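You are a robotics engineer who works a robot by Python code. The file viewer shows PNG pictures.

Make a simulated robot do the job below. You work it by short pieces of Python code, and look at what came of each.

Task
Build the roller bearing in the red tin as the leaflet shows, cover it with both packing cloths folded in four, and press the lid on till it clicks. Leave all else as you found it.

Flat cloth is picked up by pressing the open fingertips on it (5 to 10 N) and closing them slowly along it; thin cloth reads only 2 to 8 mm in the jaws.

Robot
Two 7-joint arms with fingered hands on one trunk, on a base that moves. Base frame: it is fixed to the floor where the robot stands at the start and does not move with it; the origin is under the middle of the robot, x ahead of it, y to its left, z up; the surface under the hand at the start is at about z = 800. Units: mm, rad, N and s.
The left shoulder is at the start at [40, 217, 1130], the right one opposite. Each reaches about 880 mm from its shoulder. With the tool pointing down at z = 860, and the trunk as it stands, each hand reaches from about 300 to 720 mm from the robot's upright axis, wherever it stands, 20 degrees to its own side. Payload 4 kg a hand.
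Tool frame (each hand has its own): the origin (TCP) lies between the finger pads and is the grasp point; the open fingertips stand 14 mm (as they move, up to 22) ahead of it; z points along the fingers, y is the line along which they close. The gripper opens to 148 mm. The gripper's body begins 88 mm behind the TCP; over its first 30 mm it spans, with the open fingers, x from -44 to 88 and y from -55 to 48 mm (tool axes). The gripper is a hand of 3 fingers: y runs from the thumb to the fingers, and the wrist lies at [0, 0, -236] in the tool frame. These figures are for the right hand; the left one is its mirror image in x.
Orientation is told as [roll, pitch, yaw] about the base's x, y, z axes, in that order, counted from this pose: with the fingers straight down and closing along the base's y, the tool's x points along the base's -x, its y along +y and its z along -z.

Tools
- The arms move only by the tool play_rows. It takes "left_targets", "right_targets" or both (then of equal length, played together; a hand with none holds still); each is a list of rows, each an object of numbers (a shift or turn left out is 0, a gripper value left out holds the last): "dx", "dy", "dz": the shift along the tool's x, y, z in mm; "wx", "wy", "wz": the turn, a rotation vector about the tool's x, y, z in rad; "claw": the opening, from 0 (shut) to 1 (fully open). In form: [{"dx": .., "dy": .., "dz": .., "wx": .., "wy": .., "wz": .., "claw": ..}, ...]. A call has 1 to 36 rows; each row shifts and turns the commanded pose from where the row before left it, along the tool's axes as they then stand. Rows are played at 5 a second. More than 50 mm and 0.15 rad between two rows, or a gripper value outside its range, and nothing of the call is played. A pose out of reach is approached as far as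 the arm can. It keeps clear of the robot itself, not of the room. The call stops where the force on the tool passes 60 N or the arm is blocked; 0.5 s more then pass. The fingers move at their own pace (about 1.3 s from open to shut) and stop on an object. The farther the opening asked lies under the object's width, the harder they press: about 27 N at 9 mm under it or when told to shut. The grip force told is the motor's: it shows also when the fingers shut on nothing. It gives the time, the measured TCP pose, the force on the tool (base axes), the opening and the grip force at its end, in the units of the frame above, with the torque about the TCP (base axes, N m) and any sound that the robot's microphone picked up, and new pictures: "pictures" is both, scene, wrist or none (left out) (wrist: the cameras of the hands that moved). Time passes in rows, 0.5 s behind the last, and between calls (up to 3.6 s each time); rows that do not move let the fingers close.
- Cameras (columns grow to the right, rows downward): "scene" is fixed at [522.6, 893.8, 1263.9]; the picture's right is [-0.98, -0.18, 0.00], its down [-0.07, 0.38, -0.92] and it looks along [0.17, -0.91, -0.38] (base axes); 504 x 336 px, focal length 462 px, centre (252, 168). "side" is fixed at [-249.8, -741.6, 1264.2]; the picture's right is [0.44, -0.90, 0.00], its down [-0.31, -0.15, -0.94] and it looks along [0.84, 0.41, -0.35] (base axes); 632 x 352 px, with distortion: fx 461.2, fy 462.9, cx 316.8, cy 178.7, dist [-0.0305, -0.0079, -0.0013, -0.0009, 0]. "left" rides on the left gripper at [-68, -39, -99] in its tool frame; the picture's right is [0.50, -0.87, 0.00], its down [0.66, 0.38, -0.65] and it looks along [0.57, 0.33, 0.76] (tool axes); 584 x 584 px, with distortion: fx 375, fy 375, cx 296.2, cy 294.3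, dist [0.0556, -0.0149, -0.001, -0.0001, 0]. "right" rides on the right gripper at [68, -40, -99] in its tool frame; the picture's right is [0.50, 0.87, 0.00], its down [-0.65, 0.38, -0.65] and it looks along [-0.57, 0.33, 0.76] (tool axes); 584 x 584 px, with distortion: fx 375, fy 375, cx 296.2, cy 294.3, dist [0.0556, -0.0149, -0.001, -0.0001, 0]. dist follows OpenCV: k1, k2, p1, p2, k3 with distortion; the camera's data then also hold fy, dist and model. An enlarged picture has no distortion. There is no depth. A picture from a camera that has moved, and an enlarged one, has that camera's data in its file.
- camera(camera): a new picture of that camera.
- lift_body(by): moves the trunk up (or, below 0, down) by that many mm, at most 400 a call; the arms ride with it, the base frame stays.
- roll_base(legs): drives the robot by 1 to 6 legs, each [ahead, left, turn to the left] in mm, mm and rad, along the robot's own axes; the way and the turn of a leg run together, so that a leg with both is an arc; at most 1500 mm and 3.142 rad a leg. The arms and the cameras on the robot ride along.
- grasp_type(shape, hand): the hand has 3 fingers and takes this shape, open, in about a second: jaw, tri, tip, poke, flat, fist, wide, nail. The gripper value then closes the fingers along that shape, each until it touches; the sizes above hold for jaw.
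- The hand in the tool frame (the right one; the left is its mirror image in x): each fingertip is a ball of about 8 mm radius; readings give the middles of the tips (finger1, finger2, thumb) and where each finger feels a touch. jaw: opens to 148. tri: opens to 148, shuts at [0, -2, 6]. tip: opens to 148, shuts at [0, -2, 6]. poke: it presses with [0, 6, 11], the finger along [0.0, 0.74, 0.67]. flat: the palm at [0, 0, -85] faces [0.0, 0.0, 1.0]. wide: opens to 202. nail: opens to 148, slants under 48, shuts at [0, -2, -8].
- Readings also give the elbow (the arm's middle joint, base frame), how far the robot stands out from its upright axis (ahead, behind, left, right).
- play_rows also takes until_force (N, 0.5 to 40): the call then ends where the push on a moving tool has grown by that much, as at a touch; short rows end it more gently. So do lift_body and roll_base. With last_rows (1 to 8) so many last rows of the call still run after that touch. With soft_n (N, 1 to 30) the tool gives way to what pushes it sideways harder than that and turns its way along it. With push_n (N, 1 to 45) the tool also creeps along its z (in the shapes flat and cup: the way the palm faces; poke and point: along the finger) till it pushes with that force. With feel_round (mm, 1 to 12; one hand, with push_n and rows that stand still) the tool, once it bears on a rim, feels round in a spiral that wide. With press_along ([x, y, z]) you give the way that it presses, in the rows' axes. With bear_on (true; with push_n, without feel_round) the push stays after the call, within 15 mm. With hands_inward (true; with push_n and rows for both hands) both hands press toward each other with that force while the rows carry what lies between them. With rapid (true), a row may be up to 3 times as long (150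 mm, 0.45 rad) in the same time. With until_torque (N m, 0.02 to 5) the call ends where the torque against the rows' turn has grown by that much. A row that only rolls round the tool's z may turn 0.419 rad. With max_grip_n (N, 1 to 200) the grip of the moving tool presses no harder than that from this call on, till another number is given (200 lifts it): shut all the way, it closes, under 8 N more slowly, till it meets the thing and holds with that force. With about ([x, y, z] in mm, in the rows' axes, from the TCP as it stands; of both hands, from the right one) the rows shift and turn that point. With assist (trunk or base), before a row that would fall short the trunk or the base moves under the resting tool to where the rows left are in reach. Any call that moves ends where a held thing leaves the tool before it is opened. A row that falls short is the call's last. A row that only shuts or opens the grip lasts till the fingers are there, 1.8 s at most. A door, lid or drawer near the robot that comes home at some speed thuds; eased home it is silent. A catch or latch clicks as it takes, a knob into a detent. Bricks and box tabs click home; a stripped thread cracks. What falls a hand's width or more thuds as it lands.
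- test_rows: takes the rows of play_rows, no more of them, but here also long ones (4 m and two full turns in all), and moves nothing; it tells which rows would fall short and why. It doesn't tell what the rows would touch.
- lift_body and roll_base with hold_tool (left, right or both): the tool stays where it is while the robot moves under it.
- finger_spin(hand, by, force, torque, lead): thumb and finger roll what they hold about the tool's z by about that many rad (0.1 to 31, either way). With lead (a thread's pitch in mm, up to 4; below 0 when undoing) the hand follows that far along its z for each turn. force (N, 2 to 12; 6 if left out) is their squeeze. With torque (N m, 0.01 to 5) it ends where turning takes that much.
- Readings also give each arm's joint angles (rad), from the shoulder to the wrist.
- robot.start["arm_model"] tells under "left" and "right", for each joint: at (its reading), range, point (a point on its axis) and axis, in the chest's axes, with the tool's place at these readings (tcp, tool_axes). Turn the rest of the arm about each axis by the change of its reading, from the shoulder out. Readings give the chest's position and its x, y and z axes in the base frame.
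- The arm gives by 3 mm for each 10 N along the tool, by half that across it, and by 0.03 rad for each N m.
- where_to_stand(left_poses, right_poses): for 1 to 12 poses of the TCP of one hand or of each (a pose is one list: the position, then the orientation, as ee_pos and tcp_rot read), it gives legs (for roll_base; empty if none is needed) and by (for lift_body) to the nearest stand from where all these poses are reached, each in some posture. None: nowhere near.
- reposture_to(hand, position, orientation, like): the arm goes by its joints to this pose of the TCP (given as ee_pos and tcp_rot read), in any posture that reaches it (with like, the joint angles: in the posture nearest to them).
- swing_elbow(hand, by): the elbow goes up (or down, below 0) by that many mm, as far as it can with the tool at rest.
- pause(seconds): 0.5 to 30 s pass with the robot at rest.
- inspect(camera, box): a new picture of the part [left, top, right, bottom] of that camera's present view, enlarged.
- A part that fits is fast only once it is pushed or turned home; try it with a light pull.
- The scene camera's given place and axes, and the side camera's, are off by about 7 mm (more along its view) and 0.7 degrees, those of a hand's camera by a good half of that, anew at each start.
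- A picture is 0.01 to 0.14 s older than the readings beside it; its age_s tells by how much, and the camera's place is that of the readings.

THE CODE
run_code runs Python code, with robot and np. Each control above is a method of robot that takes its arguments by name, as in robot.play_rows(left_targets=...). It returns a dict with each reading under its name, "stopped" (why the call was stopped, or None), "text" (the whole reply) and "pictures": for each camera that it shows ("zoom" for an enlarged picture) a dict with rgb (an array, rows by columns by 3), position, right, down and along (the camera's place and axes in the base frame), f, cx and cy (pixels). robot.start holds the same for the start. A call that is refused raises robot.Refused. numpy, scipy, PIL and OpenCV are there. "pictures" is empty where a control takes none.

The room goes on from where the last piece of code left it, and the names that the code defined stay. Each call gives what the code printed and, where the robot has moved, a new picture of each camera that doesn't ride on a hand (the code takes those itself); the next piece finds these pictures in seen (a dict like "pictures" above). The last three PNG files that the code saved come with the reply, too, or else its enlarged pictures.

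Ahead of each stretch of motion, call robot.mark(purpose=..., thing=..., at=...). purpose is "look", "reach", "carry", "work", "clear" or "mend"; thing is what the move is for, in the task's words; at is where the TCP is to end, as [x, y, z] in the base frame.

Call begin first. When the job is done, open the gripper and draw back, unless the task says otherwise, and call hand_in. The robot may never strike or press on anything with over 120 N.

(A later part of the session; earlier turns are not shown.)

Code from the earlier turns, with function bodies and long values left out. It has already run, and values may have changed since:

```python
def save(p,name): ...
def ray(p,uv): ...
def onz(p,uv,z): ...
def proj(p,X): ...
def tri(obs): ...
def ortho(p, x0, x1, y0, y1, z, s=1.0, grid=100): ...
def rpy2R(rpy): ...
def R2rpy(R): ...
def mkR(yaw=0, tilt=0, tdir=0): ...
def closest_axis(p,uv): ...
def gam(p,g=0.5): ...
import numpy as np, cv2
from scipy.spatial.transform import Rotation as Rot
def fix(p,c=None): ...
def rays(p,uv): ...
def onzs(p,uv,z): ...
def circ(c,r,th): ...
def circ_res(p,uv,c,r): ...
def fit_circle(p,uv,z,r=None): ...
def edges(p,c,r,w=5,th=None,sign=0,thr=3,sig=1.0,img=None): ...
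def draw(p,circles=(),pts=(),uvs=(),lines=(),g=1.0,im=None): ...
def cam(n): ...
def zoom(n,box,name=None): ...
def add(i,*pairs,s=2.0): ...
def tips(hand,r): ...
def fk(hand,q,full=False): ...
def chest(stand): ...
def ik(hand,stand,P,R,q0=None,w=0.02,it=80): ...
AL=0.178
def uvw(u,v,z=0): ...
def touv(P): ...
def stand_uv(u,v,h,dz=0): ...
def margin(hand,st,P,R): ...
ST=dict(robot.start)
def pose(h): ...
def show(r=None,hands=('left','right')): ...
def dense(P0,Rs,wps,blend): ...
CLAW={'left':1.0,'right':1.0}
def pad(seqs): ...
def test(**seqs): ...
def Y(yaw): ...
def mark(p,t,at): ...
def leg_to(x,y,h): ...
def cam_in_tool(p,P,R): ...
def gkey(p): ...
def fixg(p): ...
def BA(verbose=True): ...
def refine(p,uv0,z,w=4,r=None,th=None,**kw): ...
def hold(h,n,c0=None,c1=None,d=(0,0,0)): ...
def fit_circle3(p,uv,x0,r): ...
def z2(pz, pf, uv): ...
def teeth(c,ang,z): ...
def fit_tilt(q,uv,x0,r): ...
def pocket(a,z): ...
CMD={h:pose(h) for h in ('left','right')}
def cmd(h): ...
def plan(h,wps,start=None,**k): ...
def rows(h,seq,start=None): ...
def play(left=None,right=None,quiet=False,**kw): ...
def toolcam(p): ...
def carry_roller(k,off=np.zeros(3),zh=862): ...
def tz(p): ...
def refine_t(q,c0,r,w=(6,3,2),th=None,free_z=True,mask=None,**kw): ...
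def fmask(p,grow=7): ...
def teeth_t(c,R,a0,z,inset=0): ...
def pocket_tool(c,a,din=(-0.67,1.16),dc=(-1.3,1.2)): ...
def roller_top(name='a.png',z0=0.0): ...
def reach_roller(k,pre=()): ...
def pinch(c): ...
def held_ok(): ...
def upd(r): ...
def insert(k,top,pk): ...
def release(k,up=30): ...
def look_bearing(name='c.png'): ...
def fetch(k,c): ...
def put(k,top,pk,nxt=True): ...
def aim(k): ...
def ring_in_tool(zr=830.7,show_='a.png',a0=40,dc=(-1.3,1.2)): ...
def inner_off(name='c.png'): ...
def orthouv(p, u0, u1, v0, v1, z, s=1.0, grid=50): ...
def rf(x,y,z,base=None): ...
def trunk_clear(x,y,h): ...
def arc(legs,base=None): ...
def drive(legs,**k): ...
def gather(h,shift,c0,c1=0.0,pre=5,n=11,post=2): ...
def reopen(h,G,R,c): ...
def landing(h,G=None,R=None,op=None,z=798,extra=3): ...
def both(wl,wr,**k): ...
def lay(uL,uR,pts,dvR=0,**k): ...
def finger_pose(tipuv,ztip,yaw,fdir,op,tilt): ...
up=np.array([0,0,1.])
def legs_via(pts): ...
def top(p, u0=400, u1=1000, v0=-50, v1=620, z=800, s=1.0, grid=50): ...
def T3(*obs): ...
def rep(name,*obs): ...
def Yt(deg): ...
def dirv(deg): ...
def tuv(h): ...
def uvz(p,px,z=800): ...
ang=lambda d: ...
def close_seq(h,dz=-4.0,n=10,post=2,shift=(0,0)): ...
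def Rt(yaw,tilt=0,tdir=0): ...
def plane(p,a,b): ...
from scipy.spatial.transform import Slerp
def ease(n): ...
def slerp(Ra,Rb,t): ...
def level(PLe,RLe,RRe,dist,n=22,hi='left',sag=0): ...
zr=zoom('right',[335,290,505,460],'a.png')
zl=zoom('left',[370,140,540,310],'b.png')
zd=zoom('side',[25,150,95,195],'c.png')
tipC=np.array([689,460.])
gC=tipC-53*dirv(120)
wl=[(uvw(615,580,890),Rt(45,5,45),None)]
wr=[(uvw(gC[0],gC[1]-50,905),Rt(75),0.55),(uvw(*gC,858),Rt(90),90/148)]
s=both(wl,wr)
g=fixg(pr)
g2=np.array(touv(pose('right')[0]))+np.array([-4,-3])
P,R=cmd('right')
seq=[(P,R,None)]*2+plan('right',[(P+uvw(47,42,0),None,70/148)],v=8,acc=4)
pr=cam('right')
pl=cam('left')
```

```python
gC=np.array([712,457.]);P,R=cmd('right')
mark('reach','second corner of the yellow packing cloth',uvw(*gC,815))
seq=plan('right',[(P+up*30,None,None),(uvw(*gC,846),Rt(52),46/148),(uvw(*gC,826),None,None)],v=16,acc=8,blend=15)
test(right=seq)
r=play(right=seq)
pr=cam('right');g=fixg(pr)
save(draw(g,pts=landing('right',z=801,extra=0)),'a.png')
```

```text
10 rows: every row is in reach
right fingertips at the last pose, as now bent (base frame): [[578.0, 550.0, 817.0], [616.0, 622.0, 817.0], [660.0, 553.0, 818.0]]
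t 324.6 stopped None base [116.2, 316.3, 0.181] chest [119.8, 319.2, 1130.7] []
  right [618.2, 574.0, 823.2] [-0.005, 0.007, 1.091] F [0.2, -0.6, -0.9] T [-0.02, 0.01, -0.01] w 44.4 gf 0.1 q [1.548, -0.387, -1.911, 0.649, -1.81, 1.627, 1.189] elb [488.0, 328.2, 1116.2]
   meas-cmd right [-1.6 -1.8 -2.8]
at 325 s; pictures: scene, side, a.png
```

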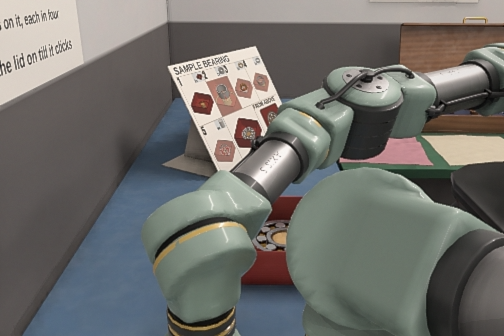

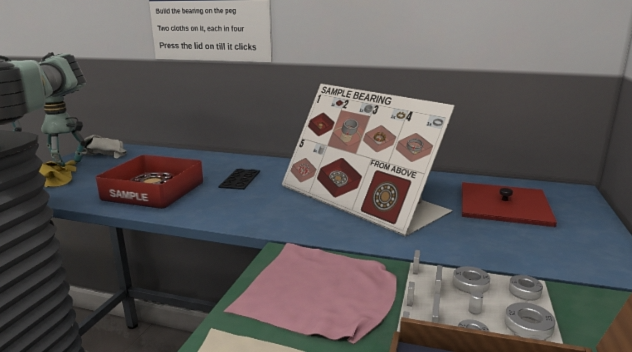

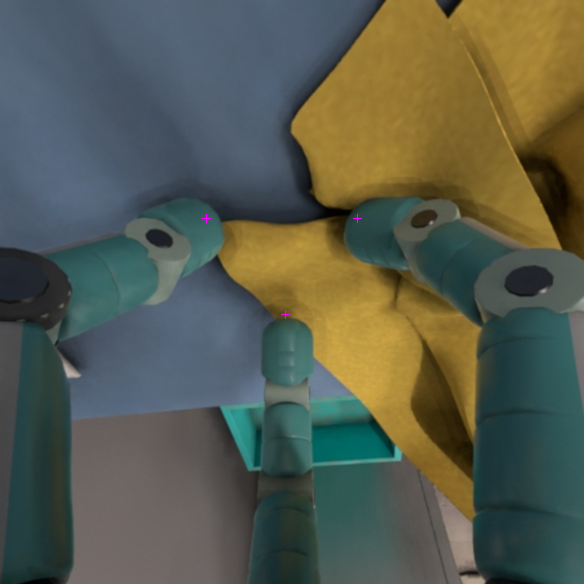

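```python
CMD['right']=(pose('right')[0],CMD['right'][1]);P,R=cmd('right')
P2=P+uvw(-2,8,-4)
mark('work','pinch the second corner of the yellow packing cloth',P2)
r=play(right=[((P+P2)/2,R,None),(P2,R,None)]+[(P2,R,None)]*6,push_n=9)
pr=cam('right');save(pr,'a.png')
print(tuv('right'))
```

```text
t 326.7 stopped None base [116.2, 316.3, 0.181] chest [118.8, 318.6, 1130.2] []
  right [615.6, 580.2, 816.2] [-0.003, 0.01, 1.089] F [1.4, -1.1, 10.9] T [-0.06, 0.22, 0.05] w 45.2 gf 0.1 q [1.501, -0.421, -1.845, 0.572, -1.906, 1.665, 1.148] elb [477.6, 341.0, 1100.3]
   meas-cmd right [0. 0. 0.]
[708.6 462.  816.2]
at 327 s; pictures: scene, side, a.png
```

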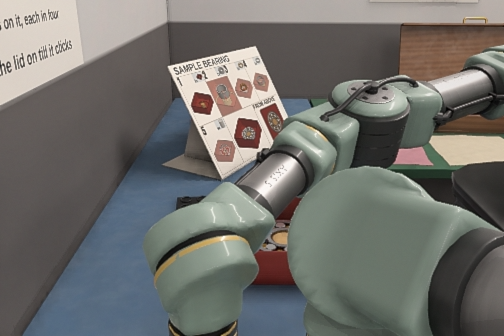

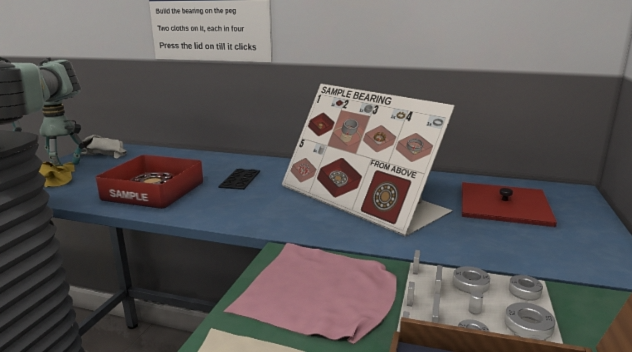

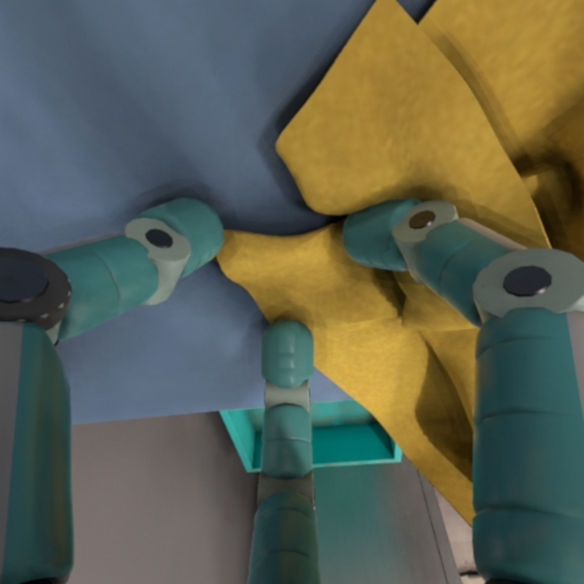

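```python
r=play(right=close_seq('right',dz=-3.5),push_n=8,max_grip_n=18)
print(tuv('right'),ST['right_fingertips'])
pr=cam('right');save(pr,'a.png')
```

```text
t 331.1 stopped None base [116.2, 316.3, 0.181] chest [118.7, 319.0, 1130.1] [('right_touch', [None, None, [-3.7, -13.2, 13.2]])]
  right [614.2, 581.0, 812.8] [-0.009, 0.007, 1.091] F [-1.4, -0.5, 8.8] T [0.02, 0.04, 0.0] w 18.9 gf 17.6 q [1.494, -0.415, -1.838, 0.583, -1.92, 1.66, 1.157] elb [476.6, 337.5, 1098.1]
   meas-cmd right [0. 0. 0.]
[707.4 463.1 812.8] [[8.7, 5.4, 2.1], [-10.1, 4.6, 1.7], [0.4, -12.4, 4.4]]
at 331 s; pictures: scene, side, a.png
```

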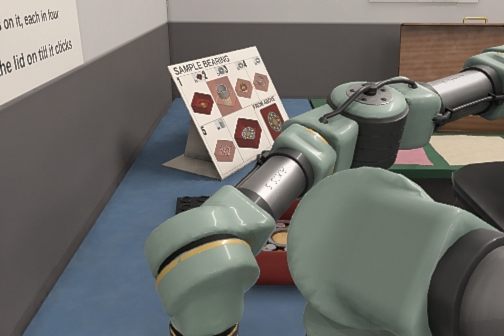

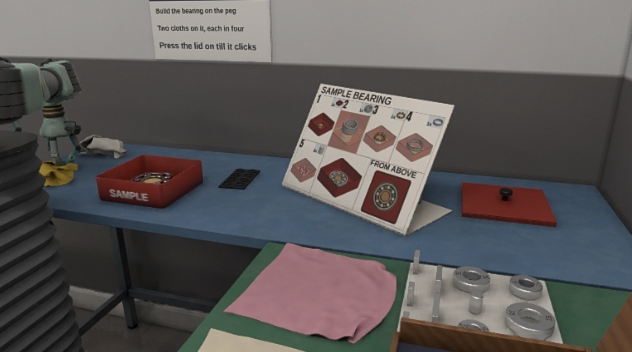

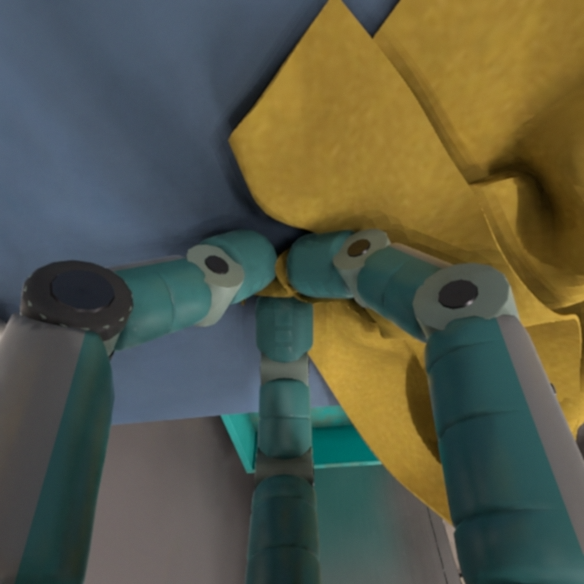

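```python
for h in CMD: CMD[h]=(pose(h)[0],CMD[h][1])
PL,RL=cmd('left');PR,RR=cmd('right')
def pair(n,fl,fr):
    return dict(left=[fl(t) for t in ease(n)],right=[fr(t) for t in ease(n)])
PLe=uvw(700,475,1130);PRe=uvw(700,280,1130);RLe=Rt(15,12,0);RRe=Rt(42,12,0)
def fl(t): return (PL+(PLe-PL)*np.array([t,t,t]),slerp(RL,RLe,t),None)
def fr(t): 
    a=1-(1-t)**1.3
    return (PR+(PRe-PR)*np.array([t,t,a]),slerp(RR,RRe,t),None)
s=pair(18,fl,fr)
print([(round(np.linalg.norm(a[0]-b[0])),round(np.linalg.norm((a[0]-b[0])[:2]))) for a,b in zip(s['left'],s['right'])])
test(**s)
mark('work','spread the yellow packing cloth',PRe)
r=play(**s)
pr=cam('right');save(pr,'a.png');pl=cam('left');save(pl,'b.png');zd=zoom('side',[0,40,220,200],'c.png')
```

```text
[(167, 151), (165, 151), (163, 151), (161, 152), (160, 154), (159, 155), (160, 158), (161, 161), (164, 164), (167, 167), (171, 171), (176, 175), (180, 180), (184, 184), (187, 187), (191, 190), (193, 193), (195, 195)]
18 rows: every row is in reach
left fingertips at the last pose, as now bent (base frame): [[612.0, 597.0, 1128.0], [599.0, 588.0, 1126.0], [609.0, 583.0, 1127.0]]
right fingertips at the last pose, as now bent (base frame): [[630.0, 394.0, 1121.0], [641.0, 409.0, 1124.0], [649.0, 391.0, 1123.0]]
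t 335.3 stopped None base [116.2, 316.3, 0.181] chest [121.1, 317.2, 1133.6] []
  left [605.5, 588.1, 1131.1] [-0.054, -0.2, 0.445] F [-0.3, -3.1, -0.3] T [0.0, -0.01, -0.03] w 13.0 gf 17.7 q [2.21, 0.583, -1.819, 1.6, -1.824, 1.894, -0.949] elb [339.0, 755.1, 1321.5]
  right [635.9, 397.5, 1125.7] [-0.135, -0.159, 0.913] F [-1.6, 2.3, 0.6] T [0.08, 0.01, -0.01] w 14.0 gf 18.2 q [2.04, 0.216, -1.553, 1.431, -2.021, 2.056, 1.389] elb [522.1, 118.5, 1300.5]
   meas-cmd left [ 0.7 -3.3  1.1]
   meas-cmd right [-3.5 -2.  -4.3]
at 338 s; pictures: scene, side, a.png, b.png, c.png
```

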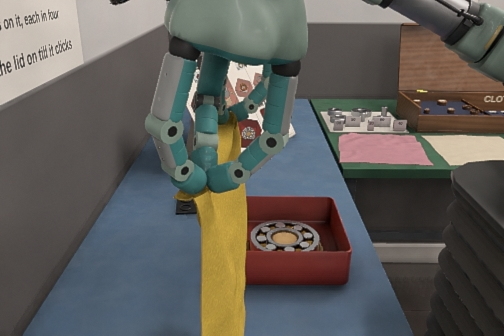

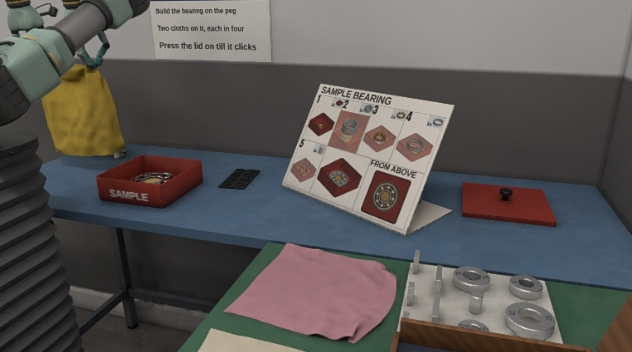

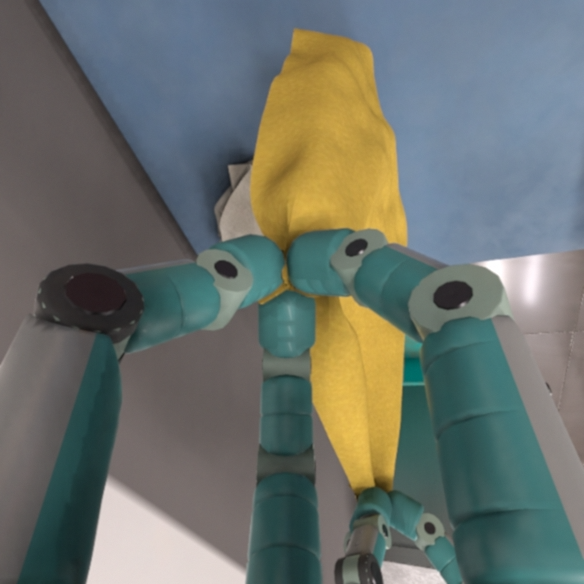

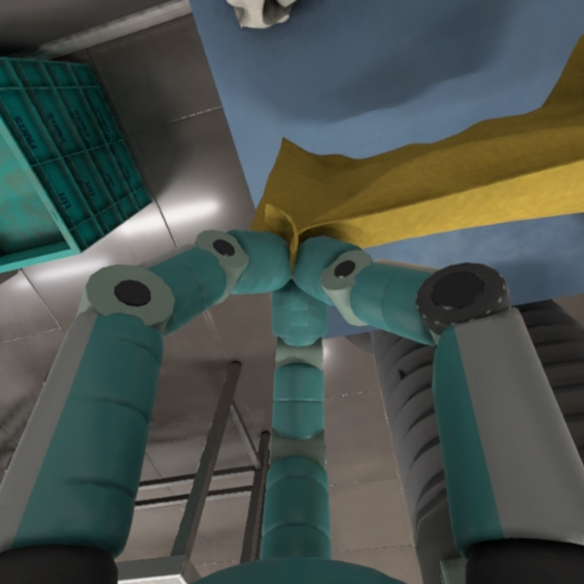

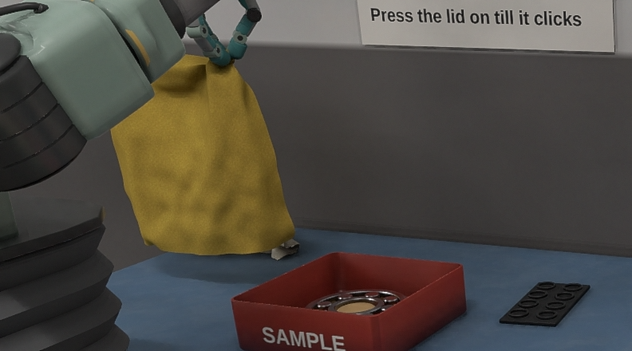

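```python
pr=cam('right');pl=cam('left');zd=zoom('side',[30,50,150,170],'c.png');zr=zoom('right',[220,10,420,210],'a.png');zl=zoom('left',[230,110,400,280],'b.png')
```

```text
at 338 s; pictures: c.png, a.png, b.png
```

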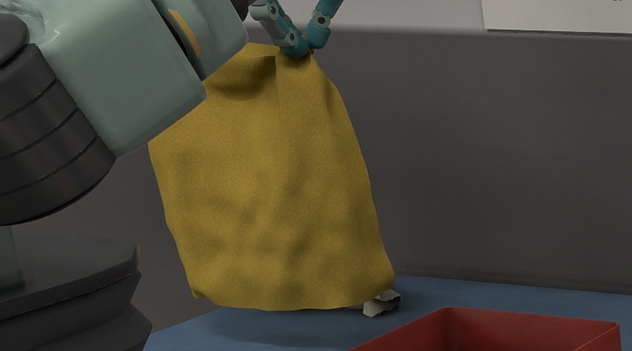

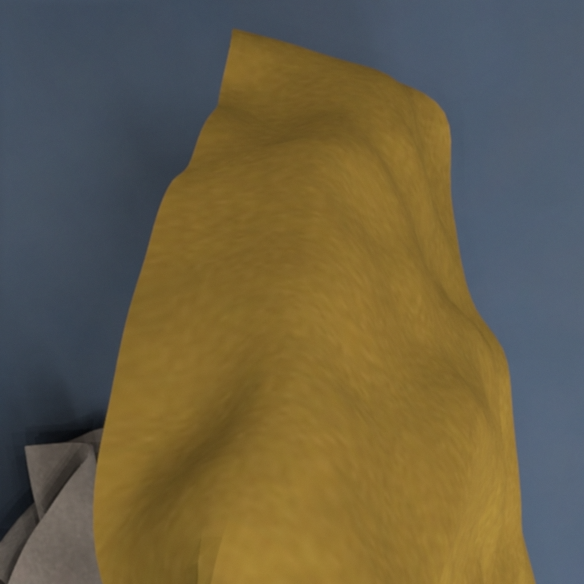

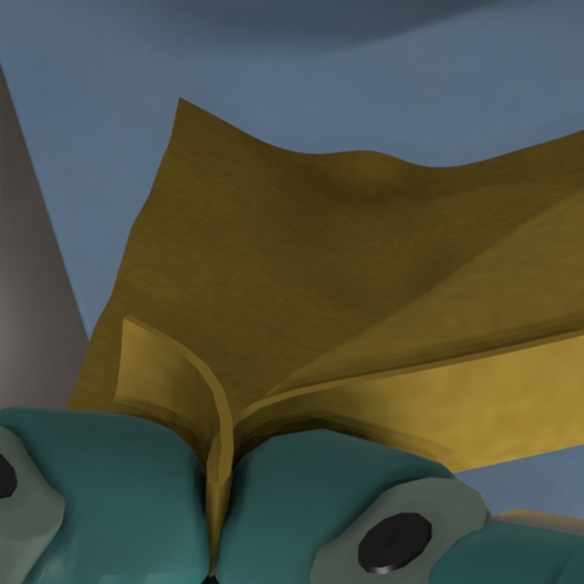

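```python
D=rep('D',(zr,(233,30)),(zd,(394,284)))
for px in [(194,296),(205,298)]: A=rep('A',(zl,(180,97)),(zd,px))
print(np.linalg.norm(A-D),tuv('left'),tuv('right'))
print(np.linalg.norm(A-pose('left')[0]),np.linalg.norm(D-pose('right')[0]))
```

```text
D uv [724.7 236.3] z 876.2 res [[6.5, 4.7], [2.0, -0.4]]
A uv [718.6 495.1] z 843.5 res [[0.4, -0.7], [-0.2, -0.0]]
A uv [722.  491.7] z 840.5 res [[9.4, -17.3], [-5.7, -0.0]]
257.87866090589597 [ 700.1  471.6 1131.1] [ 696.2  278.6 1125.7]
292.07361671672163 254.69708601330365
at 338 s; pictures: none, as the robot has not moved
```

```python
for h in CMD: CMD[h]=(pose(h)[0],CMD[h][1])
vL,vR=470,283
wl=[(uvw(700,vL,1095),None,None),(uvw(625,vL,1045),None,None),(uvw(520,vL,950),Rt(15,0,0),None)]
wr=[(uvw(698,vR,1062),None,None),(uvw(625,vR,1012),None,None),(uvw(520,vR,917),Rt(42,0,0),None)]
def sync(wl,wr,n,k=None):
    """both hands pass their k-th waypoints together (smooth spline in a shared parameter)"""
    from scipy.interpolate import PchipInterpolator as PC
    out={};W={'left':wl,'right':wr}
    Ps={h:np.array([cmd(h)[0]]+[w[0] for w in W[h]]) for h in W}
    d=np.maximum(*[np.linalg.norm(np.diff(Ps[h],axis=0),axis=1) for h in W]);sx=np.r_[0,np.cumsum(d)]/d.sum()
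    for h in W:
        f=PC(sx,Ps[h]);Rs=[(0,cmd(h)[1])]+[(sx[i+1],w[1]) for i,w in enumerate(W[h]) if w[1] is not None]
        if Rs[-1][0]<1: Rs.append((1,Rs[-1][1]))
        sl=Slerp([a for a,_ in Rs],Rot.from_matrix([b for _,b in Rs]))
        cs=[(0,CLAW[h])]+[(sx[i+1],w[2]) for i,w in enumerate(W[h]) if w[2] is not None]
        out[h]=[(f(t),sl(min(t,Rs[-1][0])).as_matrix(),(float(np.interp(t,*zip(*cs))) if len(cs)>1 else None)) for t in ease(n)]
    return out
s=sync(wl,wr,16)
print([(np.r_[touv(b[0])[0],b[0][2]].round().tolist(),round(np.linalg.norm(a[0]-b[0]))) for a,b in zip(s['left'],s['right'])])
test(**s)
mark('work','fold the yellow packing cloth in half',s['right'][-1][0])
r=play(**s)
pr=cam('right');save(pr,'a.png');pl=cam('left');save(pl,'b.png');zd=zoom('side',[10,100,150,210],'c.png')
```

```text
[([697.0, 1116.0], 192), ([697.0, 1102.0], 191), ([698.0, 1085.0], 190), ([698.0, 1068.0], 190), ([695.0, 1053.0], 190), ([679.0, 1040.0], 190), ([655.0, 1028.0], 190), ([630.0, 1016.0], 190), ([611.0, 1001.0], 190), ([593.0, 986.0], 190), ([576.0, 971.0], 190), ([560.0, 957.0], 190), ([546.0, 944.0], 190), ([535.0, 932.0], 190), ([526.0, 923.0], 190), ([520.0, 917.0], 190)]
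16 rows: every row is in reach
left fingertips at the last pose, as now bent (base frame): [[434.0, 565.0, 946.0], [422.0, 556.0, 947.0], [431.0, 550.0, 946.0]]
right fingertips at the last pose, as now bent (base frame): [[455.0, 369.0, 914.0], [465.0, 385.0, 913.0], [471.0, 368.0, 914.0]]
t 342.2 stopped None base [116.2, 316.3, 0.181] chest [119.7, 317.0, 1130.3] []
  left [427.4, 557.3, 948.4] [0.008, -0.005, 0.438] F [0.1, -0.1, -0.8] T [-0.02, 0.02, -0.02] w 13.0 gf 17.7 q [1.934, 0.78, -1.801, 2.354, -1.894, 1.705, -0.307] elb [332.4, 814.5, 1226.7]
  right [464.6, 374.3, 916.4] [0.002, -0.001, 0.902] F [-0.4, 0.7, 0.3] T [0.04, 0.01, 0.05] w 14.0 gf 17.7 q [1.597, 0.264, -1.517, 2.124, -2.164, 1.962, 2.073] elb [560.2, 115.5, 1142.6]
   meas-cmd left [-1.2  2.7 -1.6]
   meas-cmd right [ 2.9  3.7 -0.6]
at 342 s; pictures: scene, side, a.png, b.png, c.png
```

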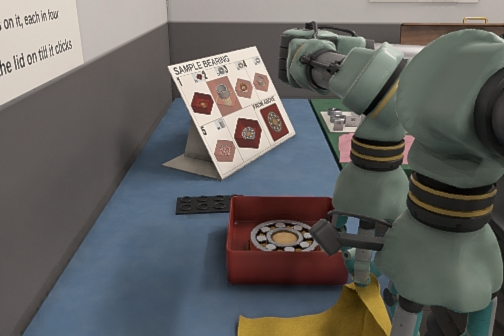

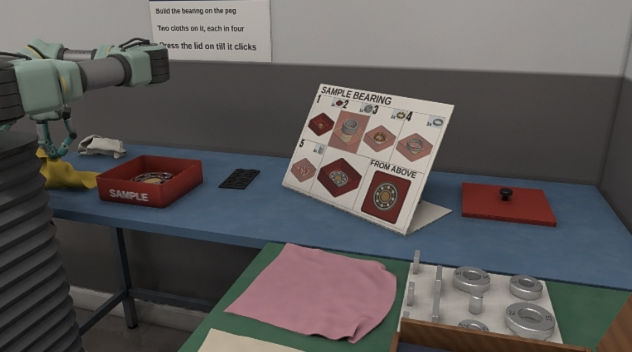

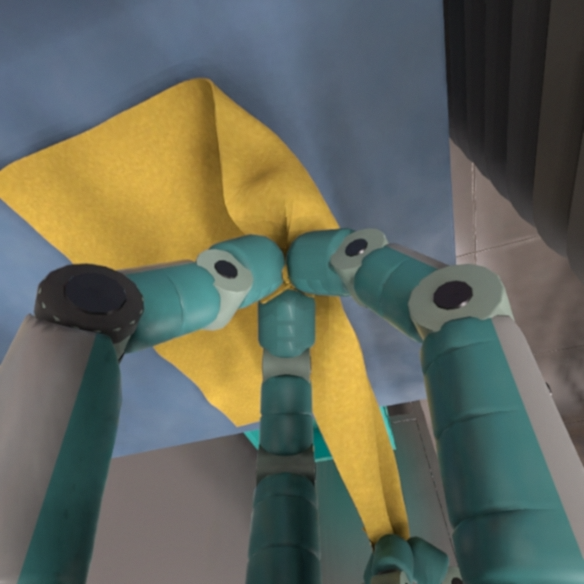

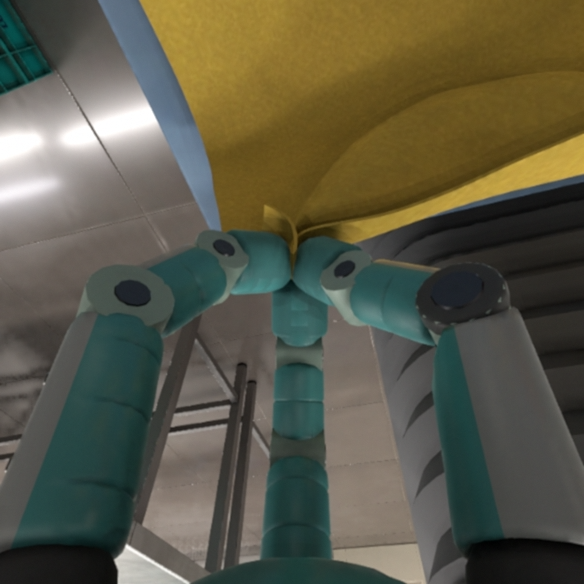

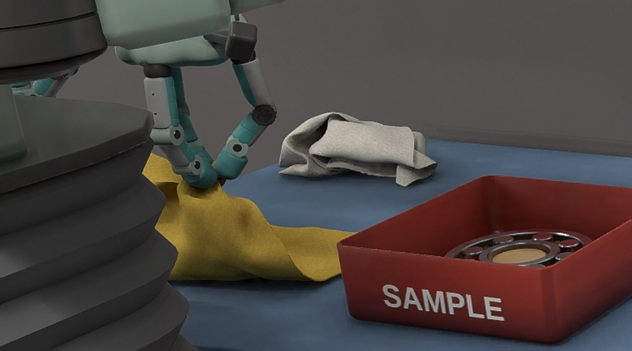

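```python
ps=cam('scene')
print('D',uvz(pr,(-3,175),801),uvz(ps,(240,317),801),'A',uvz(pr,(237,427),801),'edge',uvz(pr,(157,351),801),uvz(pr,(70,262),801),'fold end',uvz(pr,(203,79),803))
save(np.hstack([top(pr,450,780,180,560,801,0.6,20),top(pl,450,780,180,560,801,0.6,20)]),'a.png')
zoom('right',[150,330,330,510],'b.png');zoom('scene',[225,266,405,336],'c.png')
```

```text
D [682.265 245.009] [681.193 242.63 ] A [667.953 536.864] edge [681.223 404.831] [685.936 306.899] fold end [549.594 237.191]
at 342 s; pictures: a.png, b.png, c.png
```

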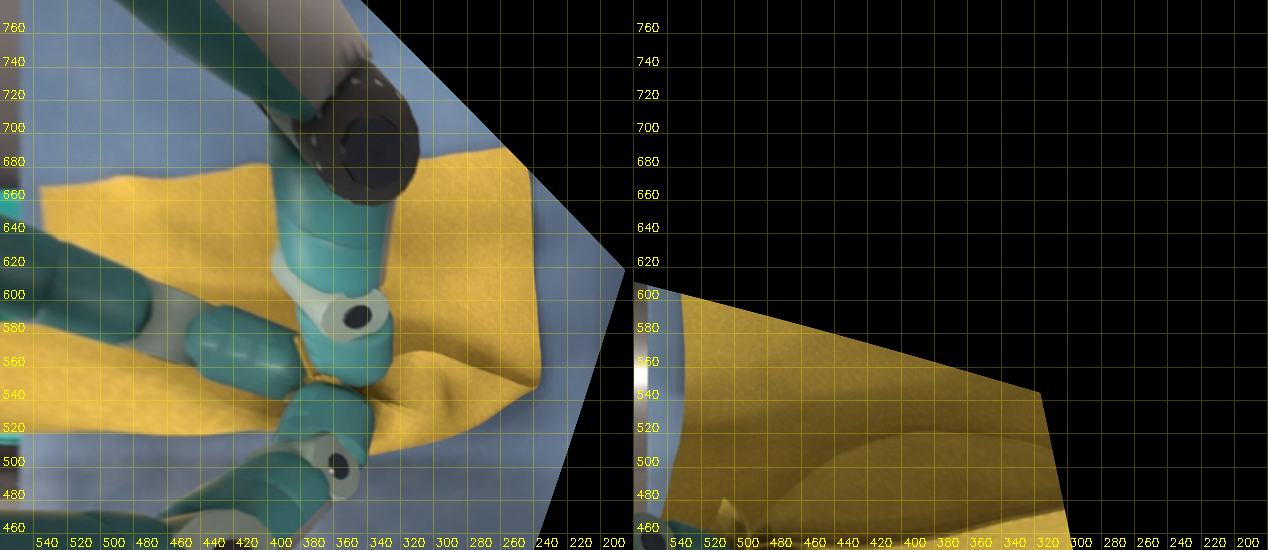

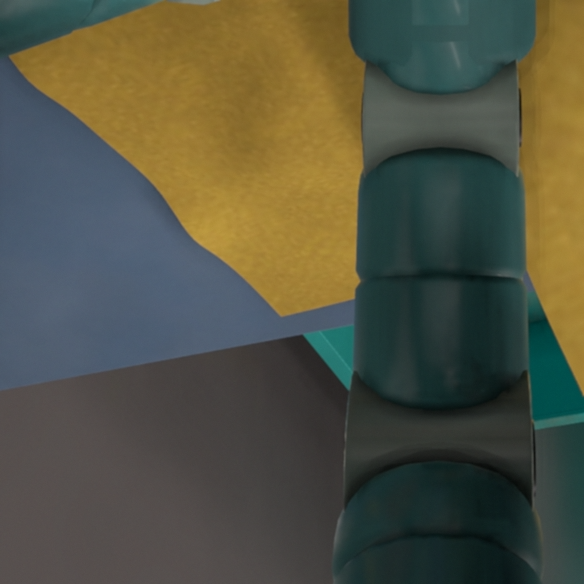

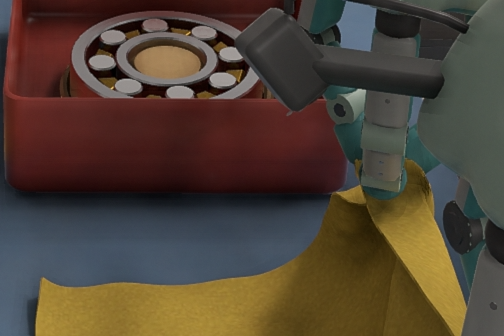

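```python
for h in CMD: CMD[h]=(pose(h)[0],CMD[h][1])
wl=[(uvw(570,480,935),None,None),(uvw(630,489,888),None,None),(uvw(660,494,832),Rt(15,15,0),None)]
wr=[(uvw(562,292,905),None,None),(uvw(610,301,872),None,None),(uvw(638,306,832),Rt(42,15,0),None)]
s=sync(wl,wr,13)
print([(np.r_[touv(b[0])[0],b[0][2]].round().tolist(),round(np.linalg.norm(a[0]-b[0]))) for a,b in zip(s['left'],s['right'])])
test(**s)
r=play(**s)
pr=cam('right');save(pr,'a.png');pl=cam('left');save(pl,'b.png');zd=zoom('side',[10,120,130,210],'c.png')
```

```text
[([529.0, 915.0], 190), ([537.0, 913.0], 190), ([548.0, 910.0], 190), ([559.0, 906.0], 191), ([572.0, 900.0], 191), ([585.0, 893.0], 190), ([597.0, 884.0], 190), ([608.0, 874.0], 190), ([617.0, 864.0], 190), ([625.0, 854.0], 189), ([631.0, 845.0], 189), ([635.0, 837.0], 189), ([638.0, 832.0], 189)]
13 rows: every row is in reach
left fingertips at the last pose, as now bent (base frame): [[569.0, 611.0, 831.0], [557.0, 602.0, 829.0], [567.0, 597.0, 830.0]]
right fingertips at the last pose, as now bent (base frame): [[566.0, 409.0, 827.0], [576.0, 424.0, 830.0], [581.0, 408.0, 831.0]]
t 345.3 stopped None base [116.2, 316.3, 0.181] chest [120.2, 317.4, 1130.3] []
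  left [562.6, 604.5, 832.7] [-0.063, -0.255, 0.447] F [0.0, -1.4, 0.3] T [-0.04, 0.03, 0.01] w 13.0 gf 17.8 q [1.669, 0.757, -1.944, 2.049, -2.334, 1.433, -0.346] elb [353.8, 814.5, 1148.0]
  right [574.6, 414.3, 831.0] [-0.175, -0.19, 0.92] F [0.1, -0.1, 0.8] T [0.03, -0.01, 0.01] w 14.0 gf 18.3 q [1.506, 0.208, -1.723, 1.873, -2.491, 1.768, 2.011] elb [559.1, 129.0, 1105.9]
   meas-cmd left [0.5 1.4 0.7]
   meas-cmd right [ 0.9  0.2 -1. ]
at 345 s; pictures: scene, side, a.png, b.png, c.png
```

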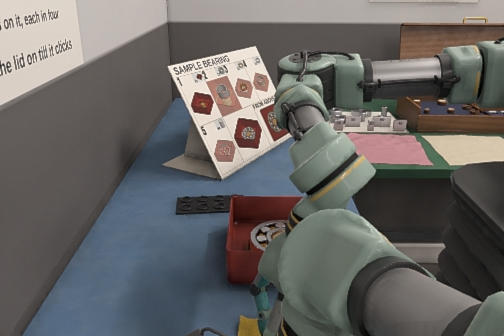

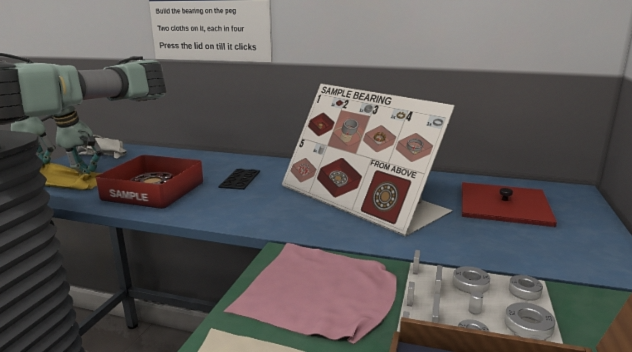

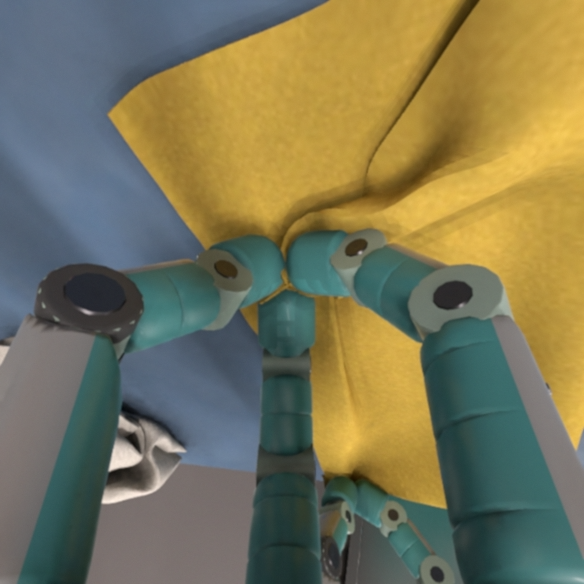

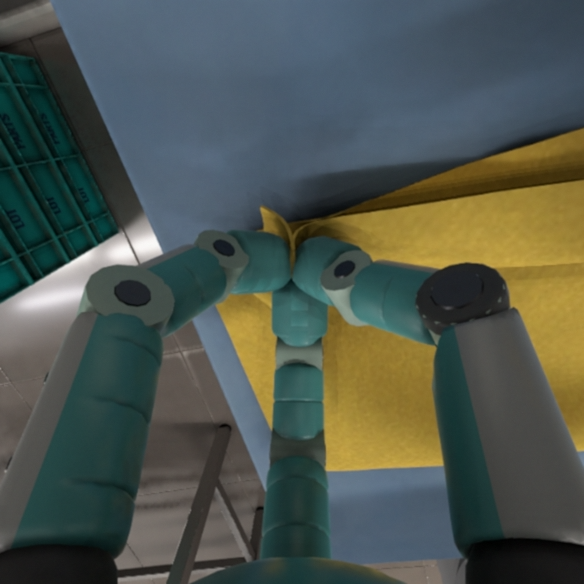

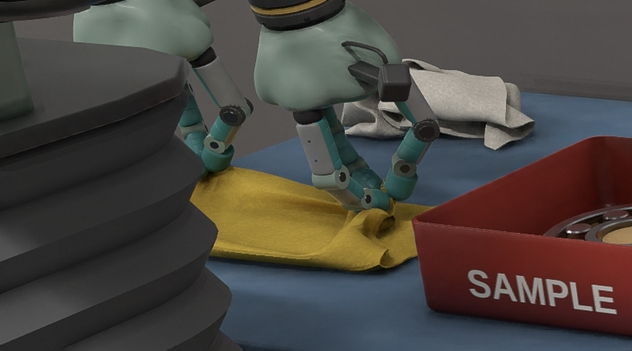

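```python
for h in CMD: CMD[h]=(pose(h)[0],CMD[h][1])
s={}
for h,d in (('left',(2,3)),('right',(5,-3))):
    P,R=cmd(h);P1=P+uvw(d[0],d[1],-9)
    s[h]=[((P+P1)/2,R,None),(P1,R,None),(P1,R,0.12),(P1+up*1,R,0.24),(P1+up*3,R,0.34),(P1+up*10,R,0.4),(P1+up*28,R,None),(P1+up*50,R,None),(P1+up*68,R,None),(P1+up*76,R,None)]
mark('clear','let go of the yellow packing cloth',s['right'][-1][0])
r=play(**s)
pr=cam('right');save(pr,'a.png');pl=cam('left');save(pl,'b.png');
save(np.hstack([top(pr,480,740,200,560,804,0.6,20),top(pl,480,740,200,560,804,0.6,20)]),'c.png')
```

```text
t 348.3 stopped None base [116.2, 316.3, 0.181] chest [120.0, 317.2, 1130.3] []
  left [564.4, 604.9, 898.0] [-0.063, -0.253, 0.446] F [0.7, 0.2, -0.1] T [0.02, -0.01, 0.01] w 59.0 gf 0.0 q [1.805, 0.777, -1.895, 2.068, -2.21, 1.525, -0.438] elb [343.0, 815.1, 1184.9]
  right [578.8, 410.0, 899.2] [-0.175, -0.19, 0.92] F [0.1, -0.2, -0.6] T [0.01, 0.0, 0.02] w 58.3 gf 0.0 q [1.628, 0.227, -1.648, 1.888, -2.379, 1.84, 1.944] elb [560.2, 120.2, 1152.3]
   meas-cmd left [ 0.4 -2.9 -1.7]
   meas-cmd right [-1.3 -2.2  1.2]
at 348 s; pictures: scene, side, a.png, b.png, c.png
```

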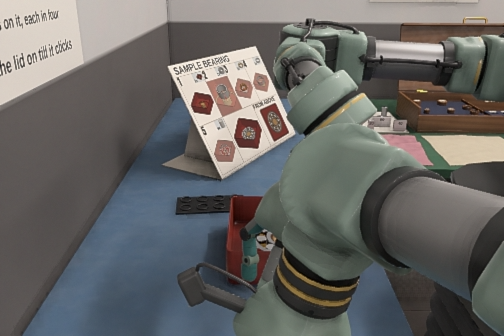

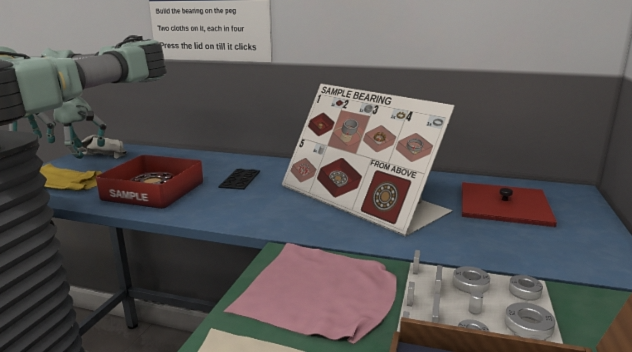

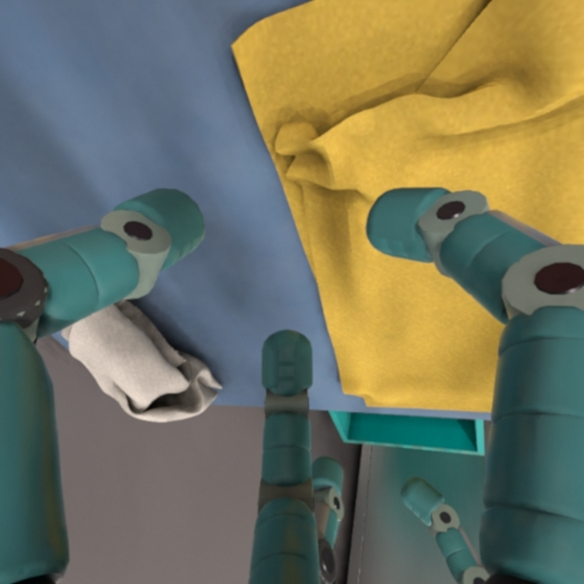

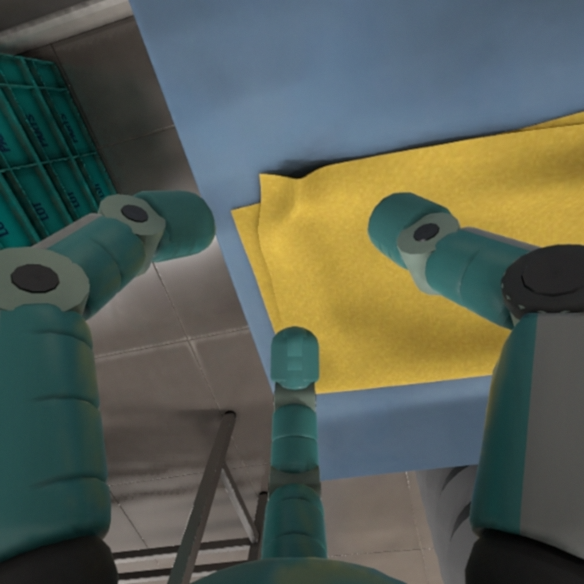

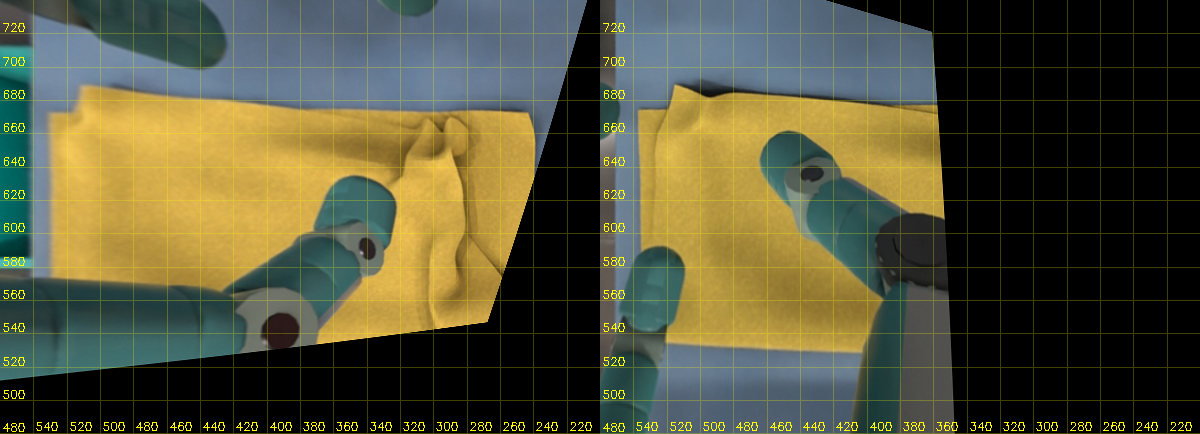

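```python
zr=zoom('right',[240,40,440,240],'a.png');zr2=zoom('right',[354,0,584,230],'b.png');zd=zoom('side',[45,155,110,200],'c.png')
```

```text
at 348 s; pictures: a.png, b.png, c.png
```

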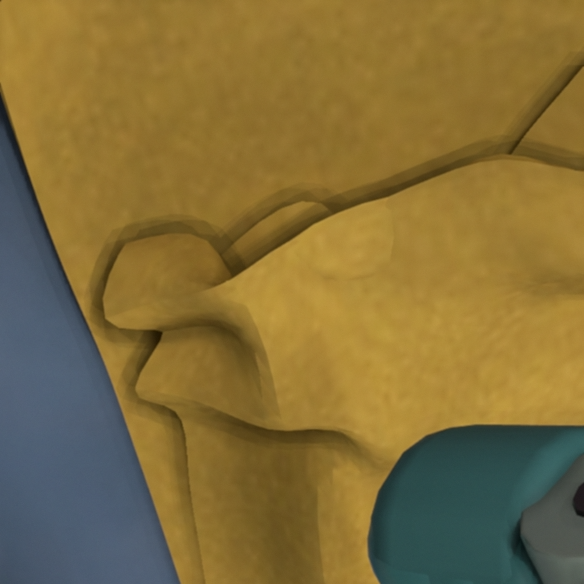

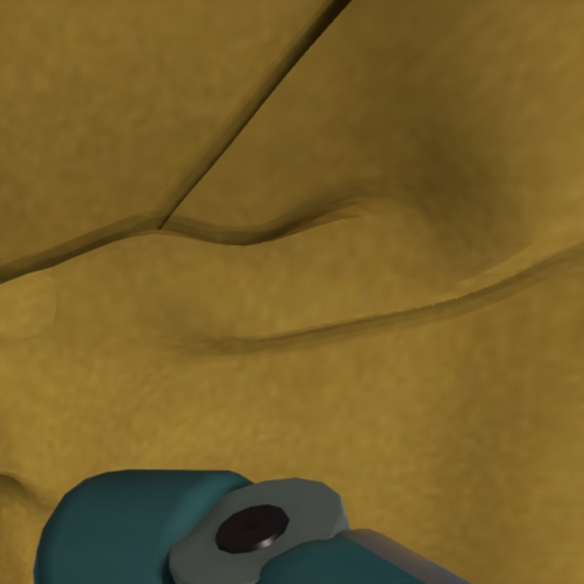

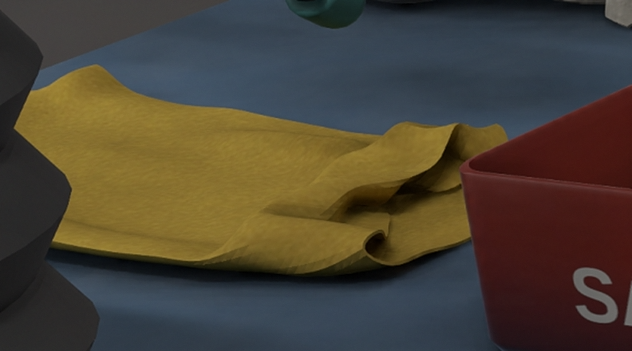

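```python
for h in CMD: CMD[h]=(pose(h)[0],CMD[h][1])
G0,Rg=finger_pose((655,286),845,AL+np.radians(42),312,100,np.radians(18))
G1,_=finger_pose((655,286),822,AL+np.radians(42),312,100,np.radians(18))
wl=[(uvw(648,498,850),Rt(15),None),(uvw(648,498,828),None,None)]
wr=[(G0,Rg,100/148),(G0-up*8,None,None)]
s=both(wl,wr);print(len(s['left']),touv(G0),G0[2])
test(**s)
mark('reach','yellow packing cloth: smooth the tucked corner',G1)
r=play(**s)
pr=cam('right');g=fixg(pr)
print([np.r_[touv(t),t[2]].round() for t in tips('right',ST)])
t=min(tips('right',ST),key=lambda t:t[2])
save(draw(g,pts=[np.r_[t[:2],z] for z in (802,810,818)]),'a.png')
```

```text
8 [619.331 325.615] 868.6293247715179
8 rows: every row is in reach
left fingertips at the last pose, as now bent (base frame): [[571.0, 638.0, 823.0], [512.0, 609.0, 823.0], [565.0, 574.0, 823.0]]
right fingertips at the last pose, as now bent (base frame): [[516.0, 418.0, 861.0], [557.0, 468.0, 861.0], [578.0, 411.0, 844.0]]
t 350.3 stopped None base [116.2, 316.3, 0.181] chest [119.7, 317.6, 1129.9] []
  left [548.5, 607.3, 828.4] [0.006, -0.001, 0.436] F [0.3, -0.1, -0.4] T [0.01, 0.0, -0.03] w 59.0 gf 0.1 q [1.684, 0.707, -1.946, 1.857, -2.018, 1.497, -0.614] elb [363.8, 800.1, 1153.7]
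  right [552.1, 431.0, 861.4] [0.316, -0.003, 0.907] F [-0.4, -0.4, 0.5] T [-0.02, -0.01, 0.0] w 98.0 gf 0.1 q [1.41, 0.265, -1.473, 1.6, -2.005, 1.74, 1.623] elb [556.9, 105.1, 1076.8]
   meas-cmd left [-1.1  2.4  0.4]
   meas-cmd right [0.2 0.9 0.8]
[array([563., 316., 864.]), array([638., 382., 865.]), array([654., 287., 838.])]
at 350 s; pictures: scene, side, a.png
```

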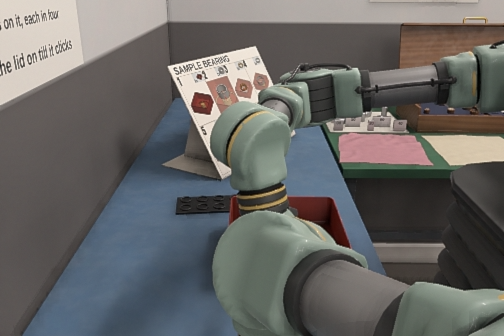

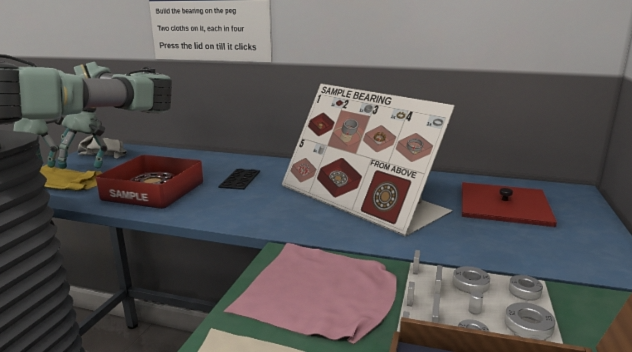

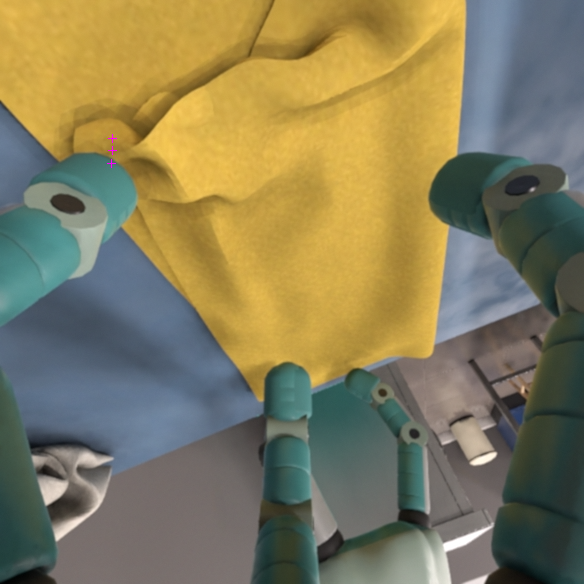

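```python
for h in CMD: CMD[h]=(pose(h)[0],CMD[h][1])
P,R=cmd('left')
mark('work','yellow packing cloth: smooth the tucked corner',pose('right')[0]+uvw(15,-37,-26))
r=play(left=[(P-up*5,R,None),(P-up*9,R,None)]+[(P-up*9,R,None)]*3,push_n=5,bear_on=True)
P,R=cmd('right');P1=P+uvw(1,-2,-18)
r=play(right=[(P+(P1-P)*k/3,R,None) for k in (1,2,3)]+[(P1-up*2.5*k,R,None) for k in range(1,7)],until_force=2)
print([np.r_[touv(t),t[2]].round() for t in tips('right',ST)])
P,R=cmd('right')
seq=[(P,R,None)]*2+plan('right',[(P+uvw(14,-37,0),None,None)],v=6,acc=3)
r=play(right=seq,push_n=3)
print([np.r_[touv(t),t[2]].round() for t in tips('right',ST)])
pr=cam('right');save(pr,'a.png');zd=zoom('side',[45,155,110,200],'c.png')
```

```text
t 351.8 stopped None base [116.2, 316.3, 0.181] chest [120.0, 316.8, 1130.3] []
  left [549.0, 607.2, 817.6] [0.003, 0.001, 0.436] F [-0.7, 0.3, 5.8] T [-0.06, 0.07, 0.04] w 59.9 gf 0.1 q [1.655, 0.703, -1.95, 1.841, -2.026, 1.475, -0.611] elb [366.4, 801.5, 1142.3]
   meas-cmd left [0. 0. 0.]
t 354.2 stopped stopped in row 8 (right hand): the force on the tool changed by as much as was asked; the commanded pose now lies on the row's line, as far along as the tool got base [116.2, 316.3, 0.181] chest [119.8, 316.8, 1130.3] []
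  right [554.1, 429.3, 835.4] [0.313, -0.005, 0.91] F [-0.5, 0.1, 0.7] T [-0.03, -0.02, 0.01] w 98.5 gf 0.0 q [1.368, 0.267, -1.494, 1.581, -2.028, 1.703, 1.614] elb [553.9, 104.5, 1062.7]
   meas-cmd right [0. 0. 0.]
[array([565., 313., 838.]), array([639., 380., 839.]), array([656., 285., 812.])]
t 357.0 stopped None base [116.2, 316.3, 0.181] chest [118.7, 315.9, 1131.1] []
  right [571.1, 398.4, 833.5] [0.308, -0.01, 0.911] F [-2.5, 4.3, 8.9] T [-0.14, -0.27, 0.11] w 99.6 gf 0.1 q [1.374, 0.339, -1.501, 1.587, -2.012, 1.7, 1.543] elb [553.4, 81.2, 1064.1]
   meas-cmd right [0. 0. 0.]
[array([576., 280., 836.]), array([651., 347., 837.]), array([668., 252., 810.])]
at 357 s; pictures: scene, side, a.png, c.png
```

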